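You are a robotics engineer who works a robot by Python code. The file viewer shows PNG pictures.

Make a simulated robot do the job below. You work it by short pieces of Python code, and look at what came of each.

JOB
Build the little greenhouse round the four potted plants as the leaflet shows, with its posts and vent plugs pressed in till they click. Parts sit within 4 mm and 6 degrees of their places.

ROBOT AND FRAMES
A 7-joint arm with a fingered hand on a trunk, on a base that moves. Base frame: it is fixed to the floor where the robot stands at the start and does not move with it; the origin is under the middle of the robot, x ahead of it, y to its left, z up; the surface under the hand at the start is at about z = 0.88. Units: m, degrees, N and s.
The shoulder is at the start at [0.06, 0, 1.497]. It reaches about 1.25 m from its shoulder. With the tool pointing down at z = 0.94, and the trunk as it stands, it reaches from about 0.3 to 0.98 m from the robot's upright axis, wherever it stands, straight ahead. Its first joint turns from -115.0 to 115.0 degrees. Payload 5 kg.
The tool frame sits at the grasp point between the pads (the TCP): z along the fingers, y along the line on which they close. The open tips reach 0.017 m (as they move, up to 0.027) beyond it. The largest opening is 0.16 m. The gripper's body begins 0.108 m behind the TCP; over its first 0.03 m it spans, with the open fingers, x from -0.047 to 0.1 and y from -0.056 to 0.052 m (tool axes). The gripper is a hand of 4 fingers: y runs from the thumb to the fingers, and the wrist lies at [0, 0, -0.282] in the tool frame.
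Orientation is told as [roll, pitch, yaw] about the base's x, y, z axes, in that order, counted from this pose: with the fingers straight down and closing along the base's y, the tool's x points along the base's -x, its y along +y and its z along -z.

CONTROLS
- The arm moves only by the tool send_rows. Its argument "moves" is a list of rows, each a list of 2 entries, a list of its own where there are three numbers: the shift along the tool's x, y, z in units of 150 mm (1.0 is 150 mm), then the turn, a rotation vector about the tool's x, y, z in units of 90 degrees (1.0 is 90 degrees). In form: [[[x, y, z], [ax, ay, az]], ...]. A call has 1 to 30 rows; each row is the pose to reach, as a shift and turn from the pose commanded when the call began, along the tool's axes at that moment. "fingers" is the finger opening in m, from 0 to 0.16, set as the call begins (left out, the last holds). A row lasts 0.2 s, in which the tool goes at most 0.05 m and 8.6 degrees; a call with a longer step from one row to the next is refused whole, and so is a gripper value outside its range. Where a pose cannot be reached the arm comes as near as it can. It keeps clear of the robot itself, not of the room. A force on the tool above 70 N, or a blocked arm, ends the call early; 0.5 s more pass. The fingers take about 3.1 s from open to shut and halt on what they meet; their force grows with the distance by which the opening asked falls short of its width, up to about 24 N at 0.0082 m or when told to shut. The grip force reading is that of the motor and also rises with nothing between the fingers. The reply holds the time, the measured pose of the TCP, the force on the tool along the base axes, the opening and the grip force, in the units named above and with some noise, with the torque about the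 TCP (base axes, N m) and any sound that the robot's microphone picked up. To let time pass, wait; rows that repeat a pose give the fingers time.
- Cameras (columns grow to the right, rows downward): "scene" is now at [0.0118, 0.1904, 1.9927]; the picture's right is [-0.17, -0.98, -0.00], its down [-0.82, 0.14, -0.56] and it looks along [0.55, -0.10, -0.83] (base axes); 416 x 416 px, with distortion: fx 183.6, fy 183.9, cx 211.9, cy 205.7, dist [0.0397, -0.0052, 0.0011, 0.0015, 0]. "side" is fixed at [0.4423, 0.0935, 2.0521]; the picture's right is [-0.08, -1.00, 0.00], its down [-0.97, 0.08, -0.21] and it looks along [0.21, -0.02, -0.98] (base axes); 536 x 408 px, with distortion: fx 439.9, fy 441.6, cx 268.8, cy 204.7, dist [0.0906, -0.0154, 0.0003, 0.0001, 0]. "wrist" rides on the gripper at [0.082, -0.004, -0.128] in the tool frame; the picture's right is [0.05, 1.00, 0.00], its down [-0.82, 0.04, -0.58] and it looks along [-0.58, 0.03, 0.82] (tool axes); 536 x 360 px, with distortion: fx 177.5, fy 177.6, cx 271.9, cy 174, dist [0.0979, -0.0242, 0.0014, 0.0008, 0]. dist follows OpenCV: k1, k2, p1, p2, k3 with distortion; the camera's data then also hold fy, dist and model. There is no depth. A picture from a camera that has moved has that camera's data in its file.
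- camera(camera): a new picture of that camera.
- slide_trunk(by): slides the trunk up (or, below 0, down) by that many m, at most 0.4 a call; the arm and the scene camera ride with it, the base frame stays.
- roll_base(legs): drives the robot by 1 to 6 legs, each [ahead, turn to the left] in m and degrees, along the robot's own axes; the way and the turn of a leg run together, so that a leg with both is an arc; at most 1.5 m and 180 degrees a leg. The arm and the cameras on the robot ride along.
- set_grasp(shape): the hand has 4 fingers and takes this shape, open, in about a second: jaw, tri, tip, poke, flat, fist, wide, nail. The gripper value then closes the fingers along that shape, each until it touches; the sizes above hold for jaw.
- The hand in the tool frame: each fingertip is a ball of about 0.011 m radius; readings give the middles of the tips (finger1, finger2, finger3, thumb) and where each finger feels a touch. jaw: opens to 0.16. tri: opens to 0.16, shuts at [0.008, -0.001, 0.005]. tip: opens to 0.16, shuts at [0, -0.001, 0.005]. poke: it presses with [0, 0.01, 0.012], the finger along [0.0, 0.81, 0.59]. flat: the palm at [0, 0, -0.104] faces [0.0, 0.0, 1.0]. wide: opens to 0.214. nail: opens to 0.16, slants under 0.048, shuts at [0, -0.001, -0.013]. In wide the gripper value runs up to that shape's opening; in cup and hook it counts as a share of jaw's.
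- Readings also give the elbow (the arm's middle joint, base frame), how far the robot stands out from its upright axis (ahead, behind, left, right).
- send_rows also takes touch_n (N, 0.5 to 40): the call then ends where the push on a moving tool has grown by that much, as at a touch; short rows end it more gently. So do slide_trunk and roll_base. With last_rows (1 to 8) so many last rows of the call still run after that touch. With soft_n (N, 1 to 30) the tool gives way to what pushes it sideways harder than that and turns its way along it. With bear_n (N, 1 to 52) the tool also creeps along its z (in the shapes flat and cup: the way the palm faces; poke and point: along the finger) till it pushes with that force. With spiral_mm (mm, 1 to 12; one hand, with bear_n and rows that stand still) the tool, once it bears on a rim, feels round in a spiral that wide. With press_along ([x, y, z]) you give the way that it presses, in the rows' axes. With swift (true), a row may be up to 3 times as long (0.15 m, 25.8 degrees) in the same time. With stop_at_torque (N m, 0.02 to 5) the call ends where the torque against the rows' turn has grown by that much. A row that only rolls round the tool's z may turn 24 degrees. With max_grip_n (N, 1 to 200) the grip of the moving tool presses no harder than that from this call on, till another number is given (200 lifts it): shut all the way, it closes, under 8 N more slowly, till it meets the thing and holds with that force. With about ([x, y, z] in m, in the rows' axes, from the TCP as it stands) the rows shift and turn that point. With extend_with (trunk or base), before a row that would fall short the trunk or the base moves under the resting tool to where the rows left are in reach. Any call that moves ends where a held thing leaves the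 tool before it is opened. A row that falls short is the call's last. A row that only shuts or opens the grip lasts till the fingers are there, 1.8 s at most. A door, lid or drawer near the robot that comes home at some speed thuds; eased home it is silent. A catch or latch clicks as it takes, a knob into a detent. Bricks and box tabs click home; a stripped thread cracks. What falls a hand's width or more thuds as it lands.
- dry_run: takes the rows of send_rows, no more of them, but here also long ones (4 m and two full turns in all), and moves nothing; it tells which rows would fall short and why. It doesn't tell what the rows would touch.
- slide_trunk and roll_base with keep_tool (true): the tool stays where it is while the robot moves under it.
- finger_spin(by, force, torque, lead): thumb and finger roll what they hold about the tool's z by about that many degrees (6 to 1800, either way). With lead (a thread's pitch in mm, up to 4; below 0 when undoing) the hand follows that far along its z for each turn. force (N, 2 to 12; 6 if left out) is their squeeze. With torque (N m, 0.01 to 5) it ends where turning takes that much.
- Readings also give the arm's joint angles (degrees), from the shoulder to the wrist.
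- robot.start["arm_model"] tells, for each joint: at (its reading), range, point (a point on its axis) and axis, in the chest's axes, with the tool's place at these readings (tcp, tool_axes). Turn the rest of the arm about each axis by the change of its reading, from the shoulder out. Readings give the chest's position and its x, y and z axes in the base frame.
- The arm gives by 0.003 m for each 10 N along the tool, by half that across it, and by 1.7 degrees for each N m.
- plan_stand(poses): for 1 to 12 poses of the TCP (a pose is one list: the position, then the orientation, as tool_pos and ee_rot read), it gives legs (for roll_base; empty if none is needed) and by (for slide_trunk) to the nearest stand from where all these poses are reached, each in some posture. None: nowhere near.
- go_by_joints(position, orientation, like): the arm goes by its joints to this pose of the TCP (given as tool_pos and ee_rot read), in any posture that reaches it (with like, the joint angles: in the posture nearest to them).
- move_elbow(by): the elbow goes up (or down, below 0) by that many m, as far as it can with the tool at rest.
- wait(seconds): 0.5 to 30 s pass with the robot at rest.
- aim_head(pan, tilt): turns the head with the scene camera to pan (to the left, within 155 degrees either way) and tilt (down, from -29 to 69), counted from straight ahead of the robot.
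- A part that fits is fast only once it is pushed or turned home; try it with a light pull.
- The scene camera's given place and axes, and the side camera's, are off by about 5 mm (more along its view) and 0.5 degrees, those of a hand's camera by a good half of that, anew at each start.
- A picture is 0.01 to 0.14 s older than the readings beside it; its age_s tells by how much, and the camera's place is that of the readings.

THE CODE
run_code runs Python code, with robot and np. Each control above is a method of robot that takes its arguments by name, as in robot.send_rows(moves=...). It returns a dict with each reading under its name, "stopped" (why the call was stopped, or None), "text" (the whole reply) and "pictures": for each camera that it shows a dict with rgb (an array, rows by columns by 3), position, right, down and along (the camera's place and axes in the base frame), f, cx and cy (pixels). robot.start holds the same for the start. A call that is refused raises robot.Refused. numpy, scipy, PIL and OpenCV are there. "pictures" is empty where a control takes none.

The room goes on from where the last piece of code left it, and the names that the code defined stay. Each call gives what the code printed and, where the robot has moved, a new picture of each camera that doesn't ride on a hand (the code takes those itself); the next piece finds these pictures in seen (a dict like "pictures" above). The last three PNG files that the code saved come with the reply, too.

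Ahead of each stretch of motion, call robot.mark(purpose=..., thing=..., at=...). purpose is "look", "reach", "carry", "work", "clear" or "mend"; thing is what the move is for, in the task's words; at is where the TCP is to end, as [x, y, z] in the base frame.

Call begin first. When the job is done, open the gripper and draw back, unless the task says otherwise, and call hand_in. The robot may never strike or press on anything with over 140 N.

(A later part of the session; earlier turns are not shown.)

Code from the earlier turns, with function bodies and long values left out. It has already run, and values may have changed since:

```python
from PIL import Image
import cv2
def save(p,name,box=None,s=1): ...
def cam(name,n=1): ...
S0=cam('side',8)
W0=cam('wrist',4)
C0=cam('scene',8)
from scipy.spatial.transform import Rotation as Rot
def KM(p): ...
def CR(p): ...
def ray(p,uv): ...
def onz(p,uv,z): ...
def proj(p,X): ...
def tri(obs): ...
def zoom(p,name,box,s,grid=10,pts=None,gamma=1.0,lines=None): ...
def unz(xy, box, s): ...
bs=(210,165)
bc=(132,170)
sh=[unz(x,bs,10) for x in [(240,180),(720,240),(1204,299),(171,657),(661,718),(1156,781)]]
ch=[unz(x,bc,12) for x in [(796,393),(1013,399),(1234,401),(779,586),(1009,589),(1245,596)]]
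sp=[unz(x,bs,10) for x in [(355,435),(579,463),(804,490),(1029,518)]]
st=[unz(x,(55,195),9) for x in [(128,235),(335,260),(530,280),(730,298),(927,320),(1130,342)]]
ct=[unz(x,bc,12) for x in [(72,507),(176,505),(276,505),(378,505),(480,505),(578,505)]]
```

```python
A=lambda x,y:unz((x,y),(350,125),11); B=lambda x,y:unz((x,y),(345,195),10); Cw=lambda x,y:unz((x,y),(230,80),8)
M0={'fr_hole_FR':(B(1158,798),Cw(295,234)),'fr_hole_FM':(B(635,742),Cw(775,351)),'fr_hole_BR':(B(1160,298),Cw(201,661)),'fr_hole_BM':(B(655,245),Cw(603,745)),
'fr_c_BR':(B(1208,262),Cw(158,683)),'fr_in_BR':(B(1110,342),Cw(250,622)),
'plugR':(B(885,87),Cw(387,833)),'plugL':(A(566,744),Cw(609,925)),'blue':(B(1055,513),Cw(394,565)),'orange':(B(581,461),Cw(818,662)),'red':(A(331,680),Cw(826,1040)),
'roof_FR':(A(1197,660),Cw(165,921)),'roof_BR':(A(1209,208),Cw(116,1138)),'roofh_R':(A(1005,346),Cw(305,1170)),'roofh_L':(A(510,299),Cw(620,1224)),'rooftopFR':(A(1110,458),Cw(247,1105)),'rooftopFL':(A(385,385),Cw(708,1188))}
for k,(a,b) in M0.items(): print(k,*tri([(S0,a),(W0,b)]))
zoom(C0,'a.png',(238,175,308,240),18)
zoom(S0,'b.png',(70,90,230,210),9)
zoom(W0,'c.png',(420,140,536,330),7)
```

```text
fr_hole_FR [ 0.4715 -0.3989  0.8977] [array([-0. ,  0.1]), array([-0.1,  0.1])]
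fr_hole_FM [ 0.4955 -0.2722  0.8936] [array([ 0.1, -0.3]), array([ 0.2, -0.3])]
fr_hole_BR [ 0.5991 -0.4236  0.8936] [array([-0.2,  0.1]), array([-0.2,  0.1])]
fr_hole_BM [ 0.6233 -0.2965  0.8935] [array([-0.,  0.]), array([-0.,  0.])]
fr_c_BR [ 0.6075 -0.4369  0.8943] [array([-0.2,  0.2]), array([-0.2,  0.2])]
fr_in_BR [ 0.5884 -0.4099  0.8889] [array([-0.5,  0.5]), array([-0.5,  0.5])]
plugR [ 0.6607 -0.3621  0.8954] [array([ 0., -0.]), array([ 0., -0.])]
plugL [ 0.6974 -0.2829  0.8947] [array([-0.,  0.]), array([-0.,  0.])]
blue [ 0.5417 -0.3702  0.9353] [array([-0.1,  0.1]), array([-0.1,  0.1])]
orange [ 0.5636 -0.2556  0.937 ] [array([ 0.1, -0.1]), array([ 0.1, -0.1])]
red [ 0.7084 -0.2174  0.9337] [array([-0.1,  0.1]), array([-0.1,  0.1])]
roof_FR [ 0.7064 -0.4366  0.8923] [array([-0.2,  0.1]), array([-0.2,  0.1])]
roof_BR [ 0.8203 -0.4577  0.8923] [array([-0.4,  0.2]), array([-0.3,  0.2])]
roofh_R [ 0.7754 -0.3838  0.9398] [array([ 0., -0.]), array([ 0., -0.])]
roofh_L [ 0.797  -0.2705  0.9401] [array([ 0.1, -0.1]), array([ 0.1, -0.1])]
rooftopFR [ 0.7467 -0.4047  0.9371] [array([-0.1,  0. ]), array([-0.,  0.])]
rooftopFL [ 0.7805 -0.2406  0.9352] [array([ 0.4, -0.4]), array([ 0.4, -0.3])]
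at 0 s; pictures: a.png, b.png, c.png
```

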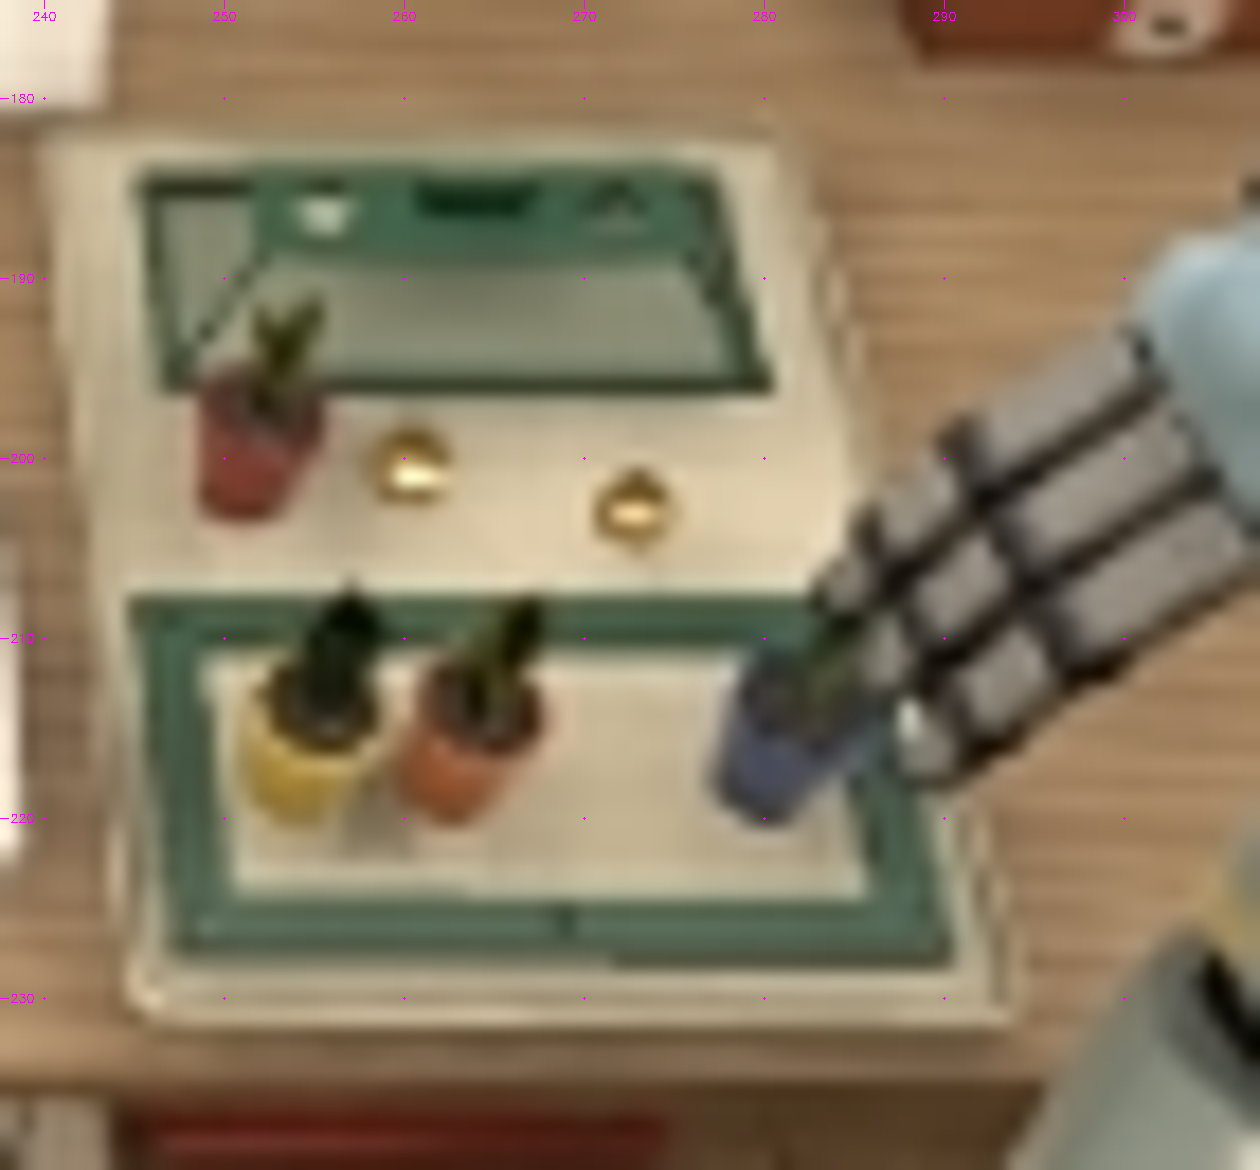

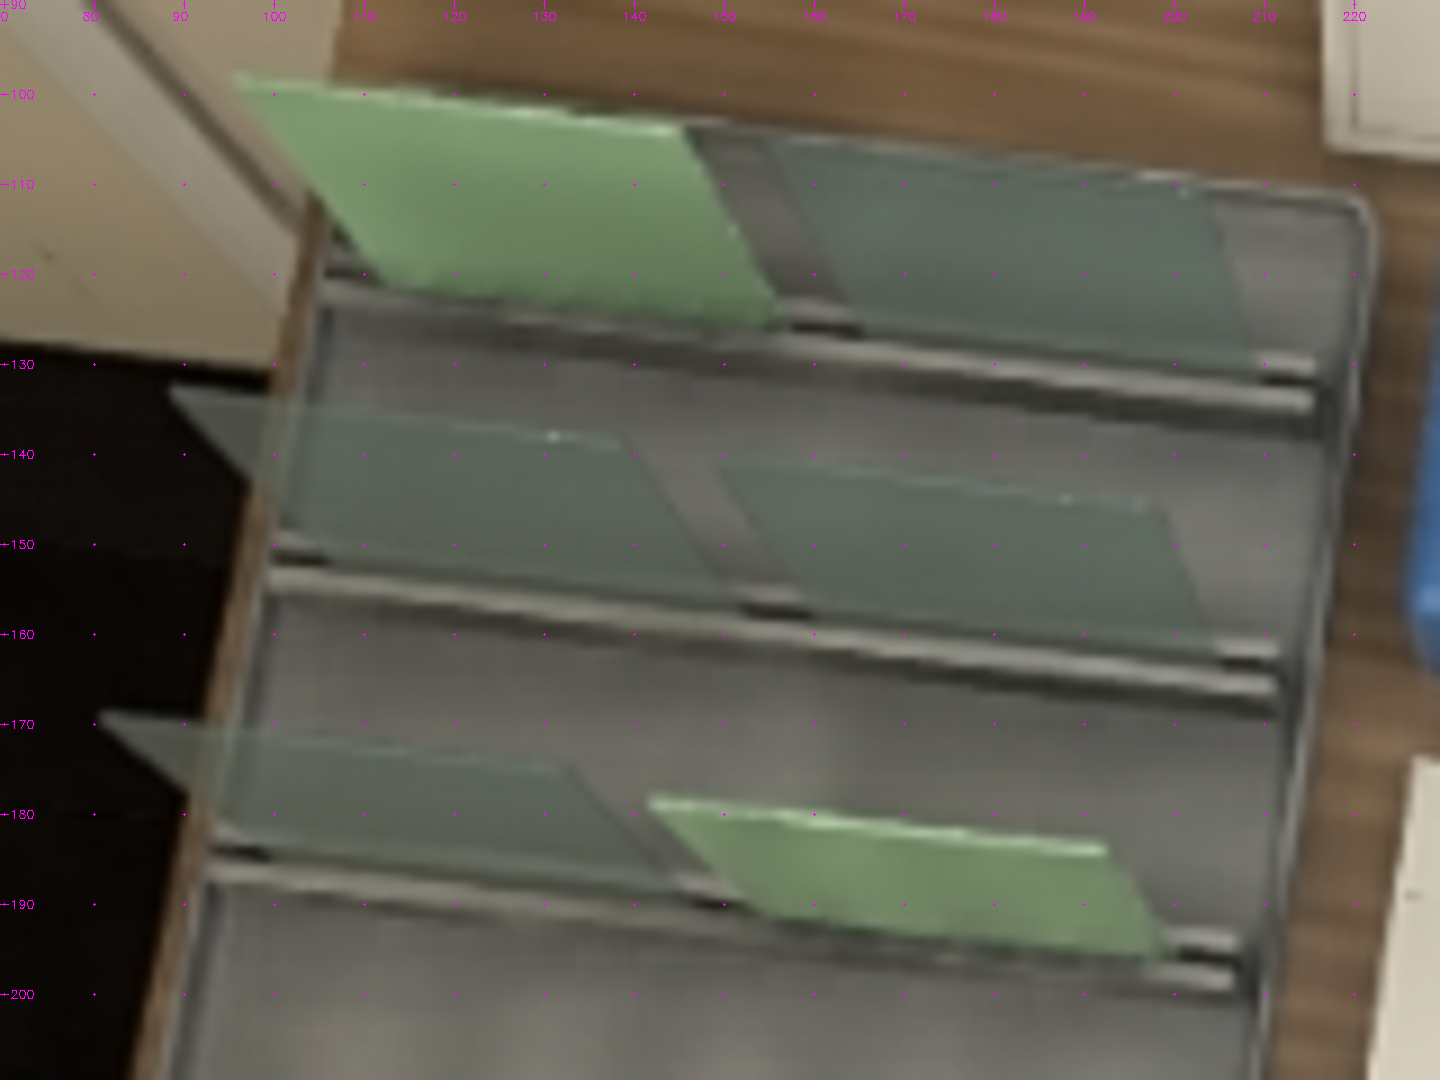

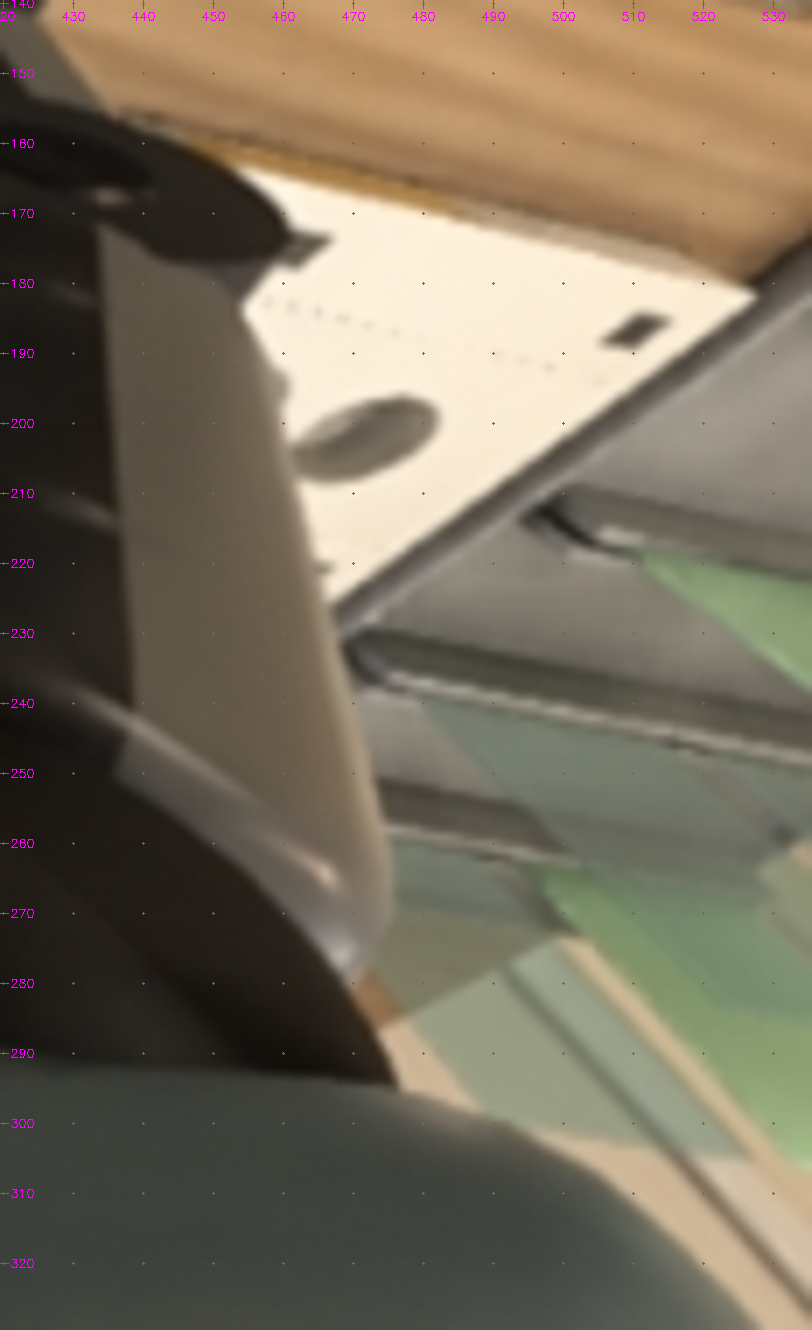

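```python
D=lambda x,y:unz((x,y),(70,90),9)
pane_px={'g_BL':[D(232,75),D(682,128),D(390,288),D(790,325)],'c_BR':[D(762,138),D(1200,188),D(865,332),D(1260,378)],
'c_ML':[D(165,385),D(625,440),D(335,565),D(738,603)],'c_MR':[D(712,458),D(1165,508),D(812,612),D(1217,658)],
'c_FL':[D(97,713),D(570,767),D(270,858),D(682,895)],'g_FR':[D(645,800),D(1105,850),D(765,912),D(1178,957)]}
for k,v in pane_px.items():
    b=onz(S0,v[2:],0.905)
    print(k,'bot',b.ravel(),np.linalg.norm(b[0]-b[1]))
    for z in (1.0,1.02):
        t=onz(S0,v[:2],z); print('   top',t.ravel(),np.linalg.norm(t[0]-t[1]), t.mean(0)-b.mean(0))
for z in (1.02,1.03,1.04): print(onz(S0,st,z))
pb=[unz(x,(55,195),9) for x in [(370,340),(545,355),(715,378),(885,395),(1055,413),(1228,432)]]
print(onz(S0,pb,0.895))
rs=[robot.camera(camera='wrist') for i in range(6)]
for r in rs: print(r.keys(), r['pictures']['wrist']['position'],r['pictures']['wrist']['along'])
print(rs[0]['text'])
```

```text
g_BL bot [0.9545 0.4817 0.905  0.9343 0.3621 0.905 ] 0.12128215569460891
   top [0.9784 0.4919 1.     0.9543 0.368  1.    ] 0.12626877913868956 [0.022 0.008 0.095]
   top [0.9682 0.4844 1.02   0.9446 0.3628 1.02  ] 0.12386846017397721 [0.012  0.0016 0.115 ]
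c_BR bot [0.9304 0.3396 0.905  0.9068 0.2204 0.905 ] 0.12146348751198437
   top [0.9498 0.3458 1.     0.9261 0.2237 1.    ] 0.12438050692944501 [0.0194 0.0047 0.095 ]
   top [0.9402 0.341  1.02   0.9169 0.2212 1.02  ] 0.12201608326383445 [0.0099 0.0011 0.115 ]
c_ML bot [0.8675 0.499  0.905  0.8469 0.3804 0.905 ] 0.12040624343578246
   top [0.8877 0.5108 1.     0.863  0.3862 1.    ] 0.1270081237511534 [0.0181 0.0088 0.095 ]
   top [0.8793 0.5029 1.02   0.855  0.3807 1.02  ] 0.12459375014120856 [0.0099 0.0021 0.115 ]
c_MR bot [0.8424 0.3585 0.905  0.8189 0.2381 0.905 ] 0.12268231508343361
   top [0.856  0.3626 1.     0.8322 0.2383 1.    ] 0.126518064121072 [0.0134 0.0021 0.095 ]
   top [0.8481 0.3574 1.02   0.8248 0.2355 1.02  ] 0.12411300634859652 [ 0.0058 -0.0018  0.115 ]
c_FL bot [0.7782 0.5184 0.905  0.7578 0.3991 0.905 ] 0.12099008642913633
   top [0.7946 0.5289 1.     0.77   0.4031 1.    ] 0.12815154525633127 [0.0143 0.0072 0.095 ]
   top [0.7879 0.5206 1.02   0.7637 0.3972 1.02  ] 0.12571543566111548 [0.0078 0.0002 0.115 ]
g_FR bot [0.7507 0.375  0.905  0.7275 0.2542 0.905 ] 0.12301630657895071
   top [0.7591 0.3832 1.     0.7354 0.2593 1.    ] 0.12609031431462303 [0.0082 0.0066 0.095 ]
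   top [0.7531 0.3777 1.02   0.7298 0.2562 1.02  ] 0.12369338789480316 [0.0024 0.0023 0.115 ]
[[0.6635 0.5457 1.02  ]
 [0.6526 0.4934 1.02  ]
 [0.6432 0.4439 1.02  ]
 [0.6342 0.3927 1.02  ]
 [0.6243 0.3421 1.02  ]
 [0.6142 0.2897 1.02  ]]
[[0.6613 0.5413 1.03  ]
 [0.6505 0.4895 1.03  ]
 [0.6412 0.4405 1.03  ]
 [0.6324 0.3898 1.03  ]
 [0.6225 0.3397 1.03  ]
 [0.6125 0.2878 1.03  ]]
[[0.6592 0.5369 1.04  ]
 [0.6485 0.4857 1.04  ]
 [0.6393 0.4371 1.04  ]
 [0.6305 0.3869 1.04  ]
 [0.6207 0.3373 1.04  ]
 [0.6108 0.2859 1.04  ]]
[[0.6536 0.5318 0.895 ]
 [0.6451 0.4821 0.895 ]
 [0.6343 0.4335 0.895 ]
 [0.6252 0.3848 0.895 ]
 [0.6159 0.3359 0.895 ]
 [0.6062 0.286  0.895 ]]
dict_keys(['stopped', 'text', 'taken', 'pictures']) [ 0.3708 -0.3932  1.2627] [ 0.5769  0.0301 -0.8163]
dict_keys(['stopped', 'text', 'taken', 'pictures']) [ 0.3708 -0.3932  1.2627] [ 0.5769  0.0301 -0.8163]
dict_keys(['stopped', 'text', 'taken', 'pictures']) [ 0.3708 -0.3932  1.2627] [ 0.5769  0.0301 -0.8163]
dict_keys(['stopped', 'text', 'taken', 'pictures']) [ 0.3708 -0.3932  1.2627] [ 0.5769  0.0301 -0.8163]
dict_keys(['stopped', 'text', 'taken', 'pictures']) [ 0.3708 -0.3932  1.2627] [ 0.5769  0.0301 -0.8163]
dict_keys(['stopped', 'text', 'taken', 'pictures']) [ 0.3708 -0.3932  1.2627] [ 0.5769  0.0301 -0.8163]
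taken
at 0 s; pictures: none, as the robot has not moved
```

```python
R0=np.diag([-1.,1,-1])
def Rrpy(r,p,y): return Rot.from_euler('xyz',[r,p,y],degrees=True).as_matrix()@R0
def Ry(y): return Rrpy(0,0,y)
def rpy(R): return Rot.from_matrix(R@R0.T).as_euler('xyz',degrees=True)
Rtc=R0.T@CR(W0).T   # camera axes (columns) in tool frame
ptc=np.array([0.0817,-0.0036,-0.1278])
def tool_from(p):
    R=CR(p).T@Rtc.T
    return np.array(p['position'])-R@ptc,R
def now():
    return tool_from(robot.camera(camera='wrist')['pictures']['wrist'])
def row(p0,Ra,p,R):
    return [list(map(float,Ra.T@(np.array(p)-p0)/0.15)),list(map(float,np.degrees(Rot.from_matrix(Ra.T@R).as_rotvec())/90))]
p0,Ra=now(); print(p0,rpy(Ra))
YG=-101.7
for tgt,y in [((0.95,0.42,1.01),YG),((0.95,0.42,1.08),YG),((0.925,0.28,1.01),YG),((0.866,0.44,1.01),YG),((0.66,0.54,1.02),YG),((0.708,-0.217,0.92),YG)]:
    r=robot.dry_run(moves=[row(p0,Ra,(0.6,-0.1,1.15),Ry(-60)),row(p0,Ra,tgt,Ry(y))]); print(tgt,r['text'])
poses=[[0.95,0.42,1.01,0,0,YG],[0.95,0.42,1.1,0,0,YG],[0.66,0.54,1.02,0,0,YG],[0.54,-0.37,0.92,0,0,YG],[0.79,-0.33,0.95,0,0,YG],[0.6,0.06,1.2,0,0,YG]]
print(robot.plan_stand(poses=poses))
```

```text
[ 0.4525 -0.3896  1.1349] [0. 0. 0.]
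(0.95, 0.42, 1.01) would fall short: row 2 (row 2: the arm is stretched; short by 0.046 m and 3.0 degrees; no clear posture reaches the last pose from here; it does with the base 0.1 m ahead and 0.0 to the left and the trunk moved by -0.15; it does with the tool turned by [16.0, -25.0, 0.0] degrees about the base axes; with extend_with the robot looks for a place from which the rows are in reach)
fingertips at the last pose, as now bent (base frame): [[1.043, 0.431, 1.004], [1.037, 0.402, 1.004], [1.031, 0.372, 1.004], [0.859, 0.438, 1.007]]
(0.95, 0.42, 1.08) would fall short: row 2 (row 2: the arm is stretched; short by 0.032 m and 2.0 degrees; no clear posture reaches the last pose from here; it does with the base 0.1 m ahead and 0.0 to the left and the trunk moved by -0.15; it does with the tool turned by [16.0, -25.0, 0.0] degrees about the base axes; with extend_with the robot looks for a place from which the rows are in reach)
fingertips at the last pose, as now bent (base frame): [[1.043, 0.431, 1.074], [1.037, 0.402, 1.074], [1.031, 0.372, 1.074], [0.859, 0.438, 1.077]]
(0.925, 0.28, 1.01) every row is in reach
fingertips at the last pose, as now bent (base frame): [[1.018, 0.291, 1.004], [1.012, 0.262, 1.004], [1.006, 0.232, 1.004], [0.834, 0.298, 1.007]]
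(0.866, 0.44, 1.01) every row is in reach
fingertips at the last pose, as now bent (base frame): [[0.959, 0.451, 1.004], [0.953, 0.422, 1.004], [0.947, 0.392, 1.004], [0.775, 0.458, 1.007]]
(0.66, 0.54, 1.02) every row is in reach
fingertips at the last pose, as now bent (base frame): [[0.753, 0.551, 1.014], [0.747, 0.522, 1.014], [0.741, 0.492, 1.014], [0.569, 0.558, 1.017]]
(0.708, -0.217, 0.92) every row is in reach
fingertips at the last pose, as now bent (base frame): [[0.801, -0.206, 0.914], [0.795, -0.235, 0.914], [0.789, -0.265, 0.914], [0.617, -0.199, 0.917]]
{'stopped': None, 'text': 'legs: [[0.0, 45.0], [0.2121, 0.0], [0.0, -45.0]]\nby: -0.1', 'legs': [[0.0, 45.0], [0.2121, 0.0], [0.0, -45.0]], 'by': -0.1, 'pictures': {}}
at 0 s; pictures: scene, side
```

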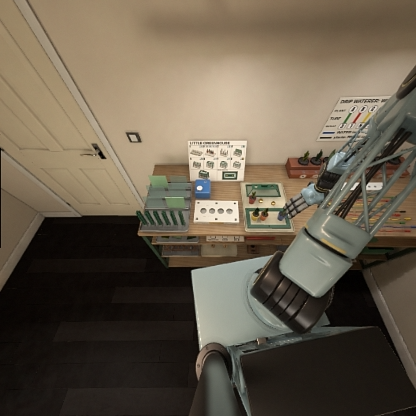

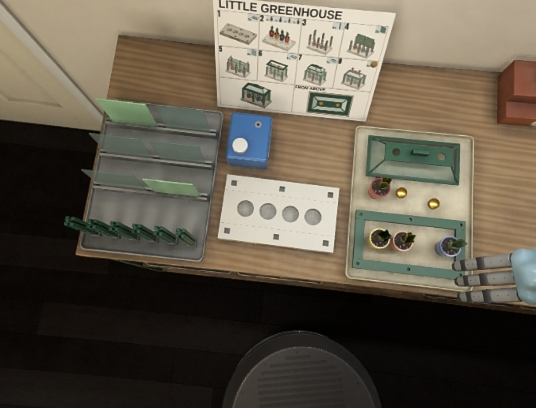

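```python
from scipy.spatial.transform import Slerp
LOG=[]
def rep(r):
    LOG.append({k:v for k,v in r.items() if k!='pictures'})
    ks=['t','tool_pos','ee_rot','ft_force','moment','grip_width','grasp_force']
    print('stopped:',r['stopped'],'|',' '.join(f"{k}={r.get(k)}" for k in ks))
    for k in r:
        if k not in ks+['stopped','text','pictures','shape','fingertips','joint angles','elbow','trunk travel left (down, up)','robot x, y, heading','stands out','chest position','chest axes','head pan, tilt']: print('   ',k,':',r[k])
    return r
def mkpath(p0,Ra,wps,R1=None,step=0.04,astep=8.0,blend=0.04,rot_span=(0,1),ease=True):
    pts=[np.array(p0,float)]+[np.array(w,float) for w in wps]
    dense=[pts[0]]
    for i in range(1,len(pts)-1):
        a,b,c=pts[i-1],pts[i],pts[i+1]
        la,lc=np.linalg.norm(b-a),np.linalg.norm(c-b)
        bl=blend[i-1] if isinstance(blend,(list,tuple)) else blend
        ra=min(bl,la*(1 if i==1 else .5)); rc=min(bl,lc*(1 if i==len(pts)-2 else .5))
        s=b+(a-b)/la*ra; e=b+(c-b)/lc*rc
        for t in np.linspace(0,1,15): dense.append((1-t)**2*s+2*t*(1-t)*b+t*t*e)
    dense.append(pts[-1]); dense=np.array(dense)
    s=np.r_[0,np.cumsum(np.linalg.norm(np.diff(dense,axis=0),axis=1))]; L=s[-1]
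    if R1 is None: R1=Ra
    rv=Rot.from_matrix(Ra.T@R1).as_rotvec()
    for n in range(1,31):
        if ease and n>=4:
            w=np.ones(n); w[0]=.5; w[-1]=.35; w[-2]=.75
        else: w=np.ones(n)
        u=np.cumsum(w)/w.sum()
        P=np.array([np.interp(u*L,s,dense[:,k]) for k in range(3)]).T if L>1e-9 else np.tile(pts[-1],(n,1))
        f=np.clip((u-rot_span[0])/(rot_span[1]-rot_span[0]),0,1)
        ok=np.max(np.diff(np.r_[0,u]))*L<=step and np.max(np.diff(np.r_[0,f]))*np.degrees(np.linalg.norm(rv))<=astep
        if ok: break
    return [(P[i],Ra@Rot.from_rotvec(rv*f[i]).as_matrix()) for i in range(n)]
def go(wps,R1=None,step=0.04,astep=8.0,blend=0.04,rot_span=(0,1),hold=0,dry=False,ease=True,**kw):
    p0,Ra=now()
    path=mkpath(p0,Ra,wps,R1,step,astep,blend,rot_span,ease)
    rows=[row(p0,Ra,p,R) for p,R in path]; rows+=[rows[-1]]*hold
    if dry: print(len(rows),robot.dry_run(moves=rows)['text']); return
    r=rep(robot.send_rows(moves=rows,**kw))
    p,R=now(); print('   at',p,rpy(R).round(2),'joints',r['joint angles'])
    return r
robot.mark(purpose='reach',thing='potted plants',at=[0.552,-0.39,1.135])
r=rep(robot.roll_base(legs=[[0.10,0]])); print(r['text'])
print(now())
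W1=cam('wrist',4); S1=cam('side',6); C1=cam('scene',6)
save(W1,'a.png',None,2.5)
```

```text
stopped: None | t=1.7 tool_pos=[0.5503, -0.3892, 1.1342] ee_rot=[0.1, -0.1, 0.0] ft_force=[-0.2, -0.4, 0.3] moment=[0.0, -0.01, 0.0] grip_width=0.1602 grasp_force=0.1
t: 1.7
tool_pos: [0.5503, -0.3892, 1.1342]
ee_rot: [0.1, -0.1, 0.0]
ft_force: [-0.2, -0.4, 0.3]
moment: [0.0, -0.01, 0.0]
grip_width: 0.1602
grasp_force: 0.1
shape: jaw
fingertips: [[0.03, 0.0893, 0.0066], [-0.0003, 0.0895, 0.0061], [-0.03, 0.0898, 0.0064], [0.0002, -0.0919, 0.0043]]
joint angles: [50.5, 42.0, 6.6, 119.7, -13.6, 19.0, -122.6]
elbow: [0.3988, -0.2787, 1.8401]
trunk travel left (down, up): [-0.852, 0.138]
robot x, y, heading: [0.0983, 0.0, 0.1]
stands out: [0.518, 0.31, 0.35, 0.498]
chest position: [0.0981, -0.0003, 1.4977]
chest axes: [[1.0, 0.0017, 0.0003], [-0.0017, 1.0, 0.0001], [-0.0003, -0.0001, 1.0]]
head pan, tilt: [-9.9, 56.3]
(array([ 0.5503, -0.3898,  1.135 ]), array([[-1.    ,  0.0013, -0.0009],
       [ 0.0013,  1.    , -0.0007],
       [ 0.0009, -0.0007, -1.    ]]))
at 2 s; pictures: scene, side, a.png
```

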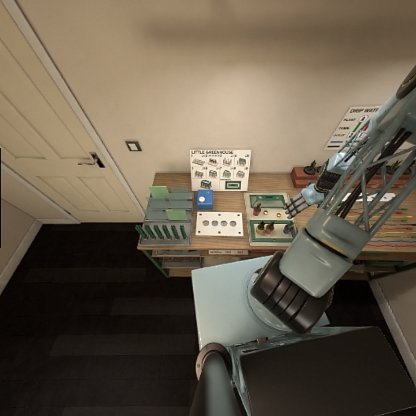

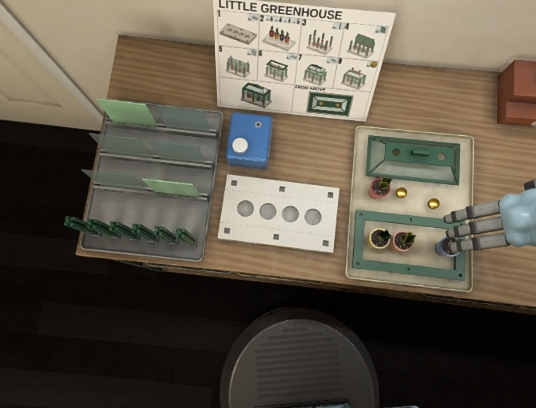

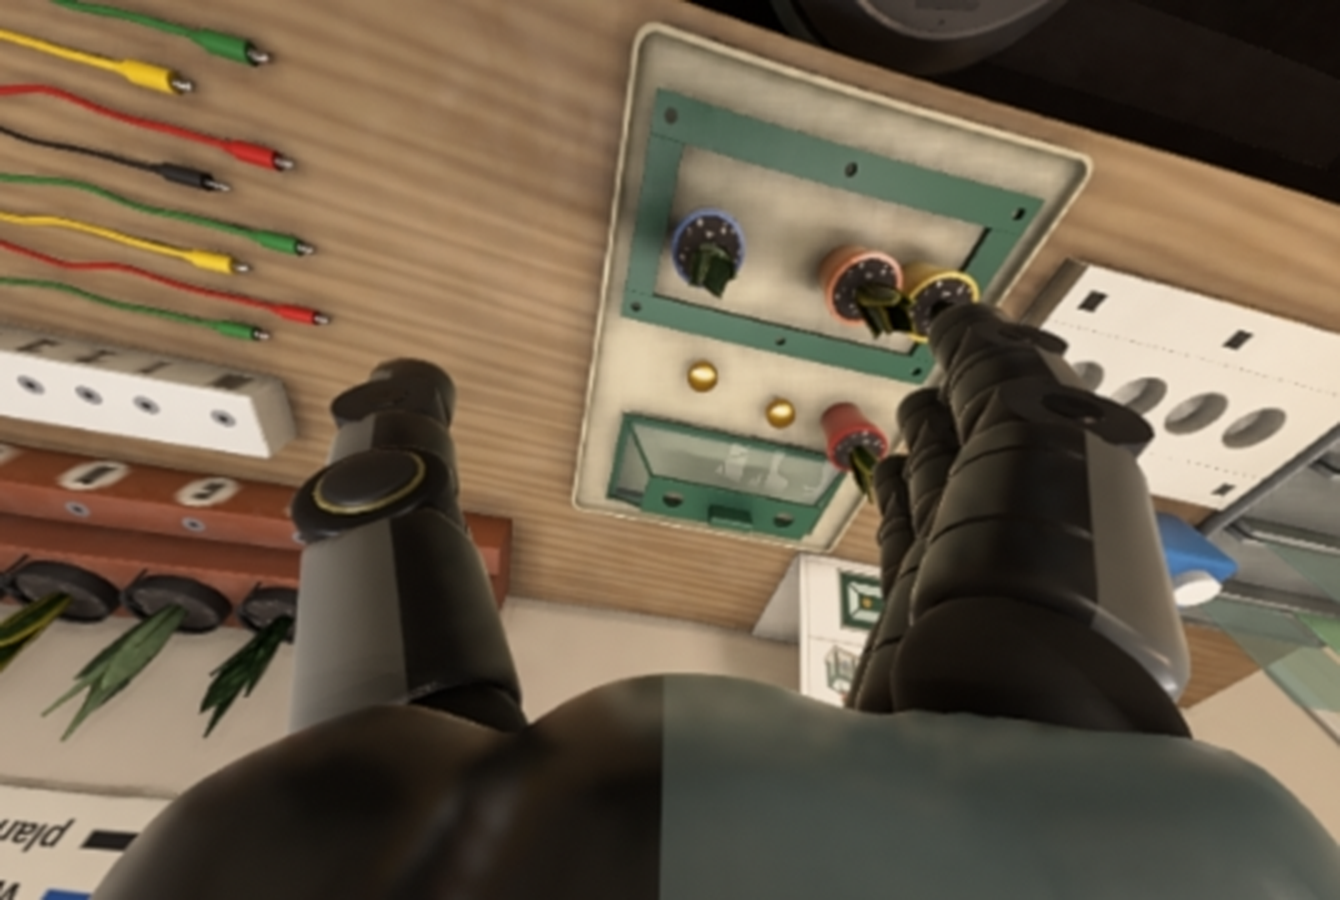

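```python
robot.mark(purpose='reach',thing='orange potted plant',at=[0.5636,-0.2556,0.925])
r=go([(0.5636,-0.2556,1.09),(0.5636,-0.2556,1.03)],Ry(YG),fingers=0.085,rot_span=(0,0.92),astep=8.4)
print(r['fingertips'])
W2=cam('wrist',4)
save(W2,'a.png',None,2.5)
```

```text
stopped: None | t=5.0 tool_pos=[0.5643, -0.2551, 1.03] ee_rot=[0.2, 0.2, -101.5] ft_force=[-0.5, 0.1, 0.8] moment=[-0.02, -0.01, 0.0] grip_width=0.0853 grasp_force=0.1
    joints allow a turn about the tool's z of : [270.0, -230.0]
   at [ 0.5638 -0.2544  1.029 ] [   0.21    0.14 -101.54] joints [31.1, 51.8, -1.3, 126.2, 33.7, 2.2, -54.0]
[[0.0301, 0.0536, 0.0062], [0.0002, 0.0531, 0.0061], [-0.0302, 0.0537, 0.0058], [0.0005, -0.0548, 0.0047]]
at 5 s; pictures: scene, side, a.png
```

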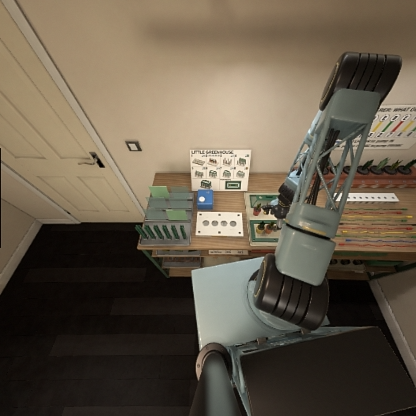

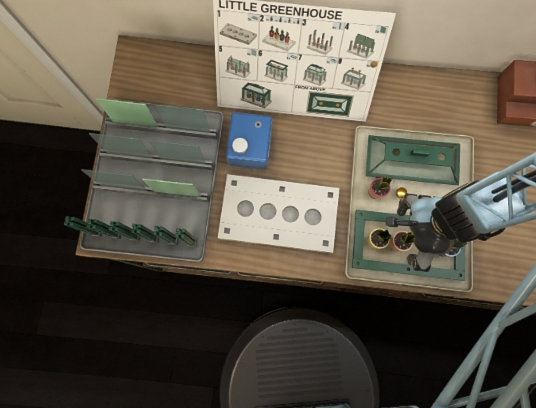

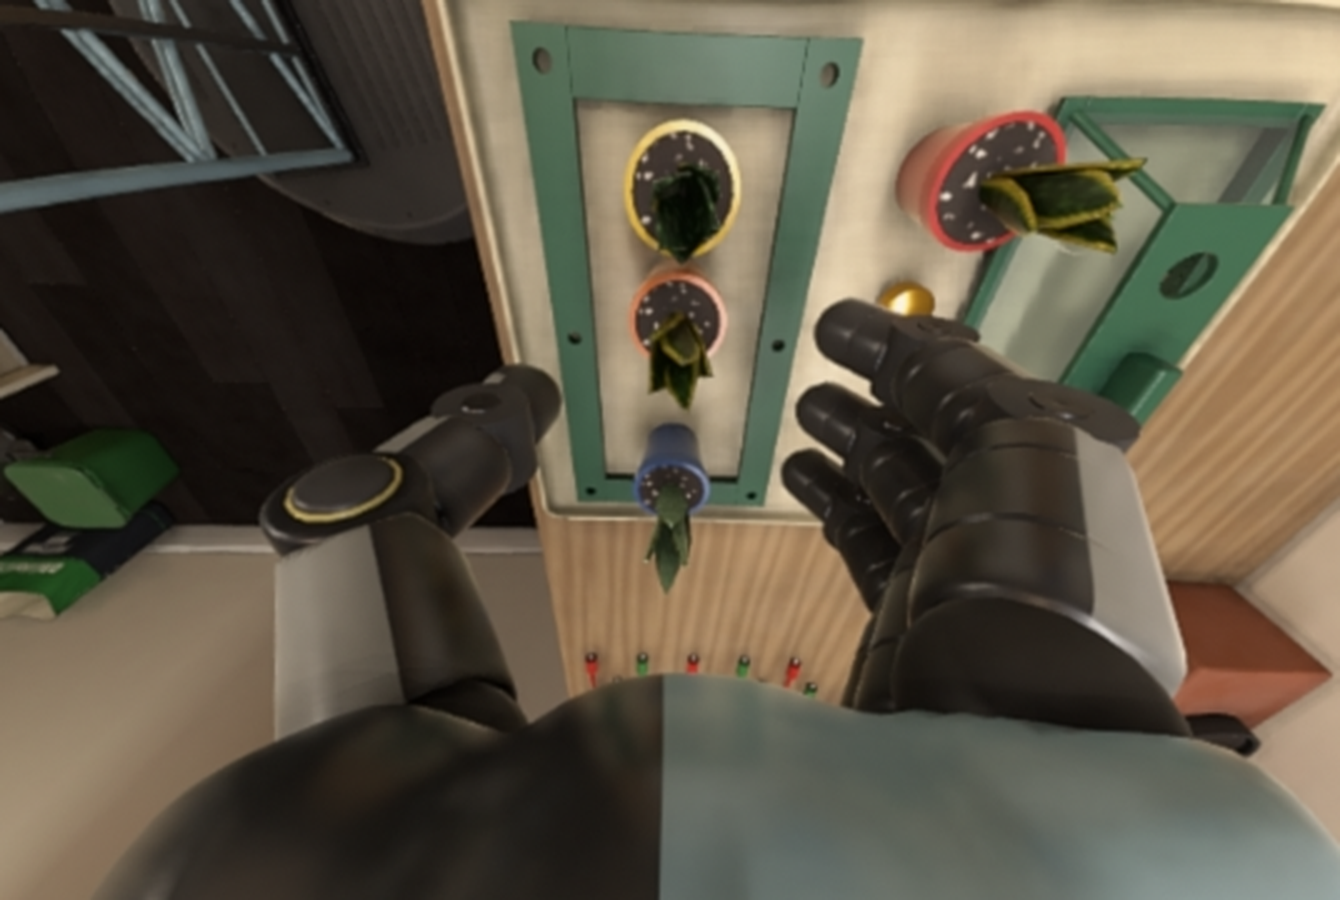

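```python
from scipy import ndimage as ndi
def blob(p,uv,r=4,ch=None,sign=-1):
    g=p['rgb'].astype(float); g=g.mean(2) if ch is None else g[...,ch]
    u,v=uv
    for it in range(4):
        ys,xs=np.mgrid[int(round(v))-r-3:int(round(v))+r+4,int(round(u))-r-3:int(round(u))+r+4]
        w=g[np.clip(ys,0,g.shape[0]-1),np.clip(xs,0,g.shape[1]-1)]
        d=np.hypot(xs-u,ys-v)
        bg=np.median(w[(d>r)&(d<=r+1.2)])
        m=np.clip(sign*(w-bg),0,None)*(d<=r)
        th=np.percentile(m[m>0],85) if (m>0).any() else 1
        m=np.clip(m-0.2*th,0,0.45*th)
        u,v=(m*xs).sum()/m.sum(),(m*ys).sum()/m.sum()
    return np.array([u,v])
OBS=[]  # (pic, kind, name, uv, sigma)
def add(p,kind,name,uv,sig=0.3): OBS.append((p,kind,name,np.array(uv,float),sig))
CAL={'wrist':np.zeros(6),'side':np.zeros(6),'scene':np.zeros(6)}
def corr(p,kind,c=None):
    c=CAL[kind] if c is None else c
    R=CR(p); q=dict(p)
    R2=Rot.from_rotvec(c[:3]).as_matrix().T@R
    q['right'],q['down'],q['along']=R2; q['position']=np.array(p['position'])+R.T@c[3:]
    return q
cw=lambda p:corr(p,'wrist'); cs=lambda p:corr(p,'side'); cc=lambda p:corr(p,'scene')
for n,a in zip(['BL','BM','BR','FL','FM','FR'],sh): add(S0,'side','h'+n,blob(S0,a,5),0.15)
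for n,a in zip(['BL','BM','BR','FL','FM','FR'],ch): add(C0,'scene','h'+n,blob(C0,a,2),0.3)
for n,a in zip('1234',sp): add(S0,'side','p'+n,blob(S0,a,10),0.2)
frs={'fBL':B(158,192),'fBM':B(655,245),'fBR':B(1160,298),'fFL':B(127,684),'fFM':B(635,742)}
for n,a in frs.items(): add(S0,'side',n,blob(S0,a,2,1),0.4)
for n,a in {'fFR':Cw(295,234),'fFM':Cw(775,351),'fBR':Cw(201,661),'fBM':Cw(603,745)}.items(): add(W0,'wrist',n,blob(W0,a,3,1),0.4)
u25=lambda x,y:unz((x,y),(0,0),2.5)
for n,a in {'fFR':u25(671,116),'fFM':u25(851,169),'fFL':u25(1019,213),'fBR':u25(636,307),'fBM':u25(781,342),'fBL':u25(917,371)}.items(): add(W1,'wrist',n,blob(W1,a,4 if n[1]=='F' else 3,1),0.4)
for n,a in {'hFR':u25(1094,300),'hFM':u25(1238,340),'hBL':u25(1224,489)}.items(): add(W1,'wrist',n,blob(W1,a,8 if n[1]=='F' else 6),0.4)
add(W0,'wrist','hFL',blob(W0,unz((637,330),(420,140),7),6),0.4)
for n,a in {'fFL':u25(542,60),'fBL':u25(829,74),'fFM':u25(574,338),'fBM':u25(778,345),'fFR':u25(590,491),'fBR':u25(751,495)}.items(): add(W2,'wrist',n,blob(W2,a,{'L':6,'M':4,'R':3}[n[2]],1),0.4)
def mont(items,name,half=12,s=8,cols=7,gamma=1.0):
    tiles=[]
    for p,uv,lab in items:
        u,v=int(round(uv[0])),int(round(uv[1]))
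        a=zoom(p,None,(u-half,v-half,u+half,v+half),s,grid=0,pts=[uv],gamma=gamma); cv2.putText(a,lab,(2,12),0,0.45,(255,0,255),1); tiles.append(a)
    while len(tiles)%cols: tiles.append(np.zeros_like(tiles[0]))
    Image.fromarray(np.vstack([np.hstack(tiles[i:i+cols]) for i in range(0,len(tiles),cols)])).save(name)
mont([(o[0],o[3],o[2]) for o in OBS],'a.png')
zoom(W2,'b.png',(195,0,355,165),8)
zoom(W2,'c.png',(340,25,536,175),7)
```

```text
at 5 s; pictures: a.png, b.png, c.png
```

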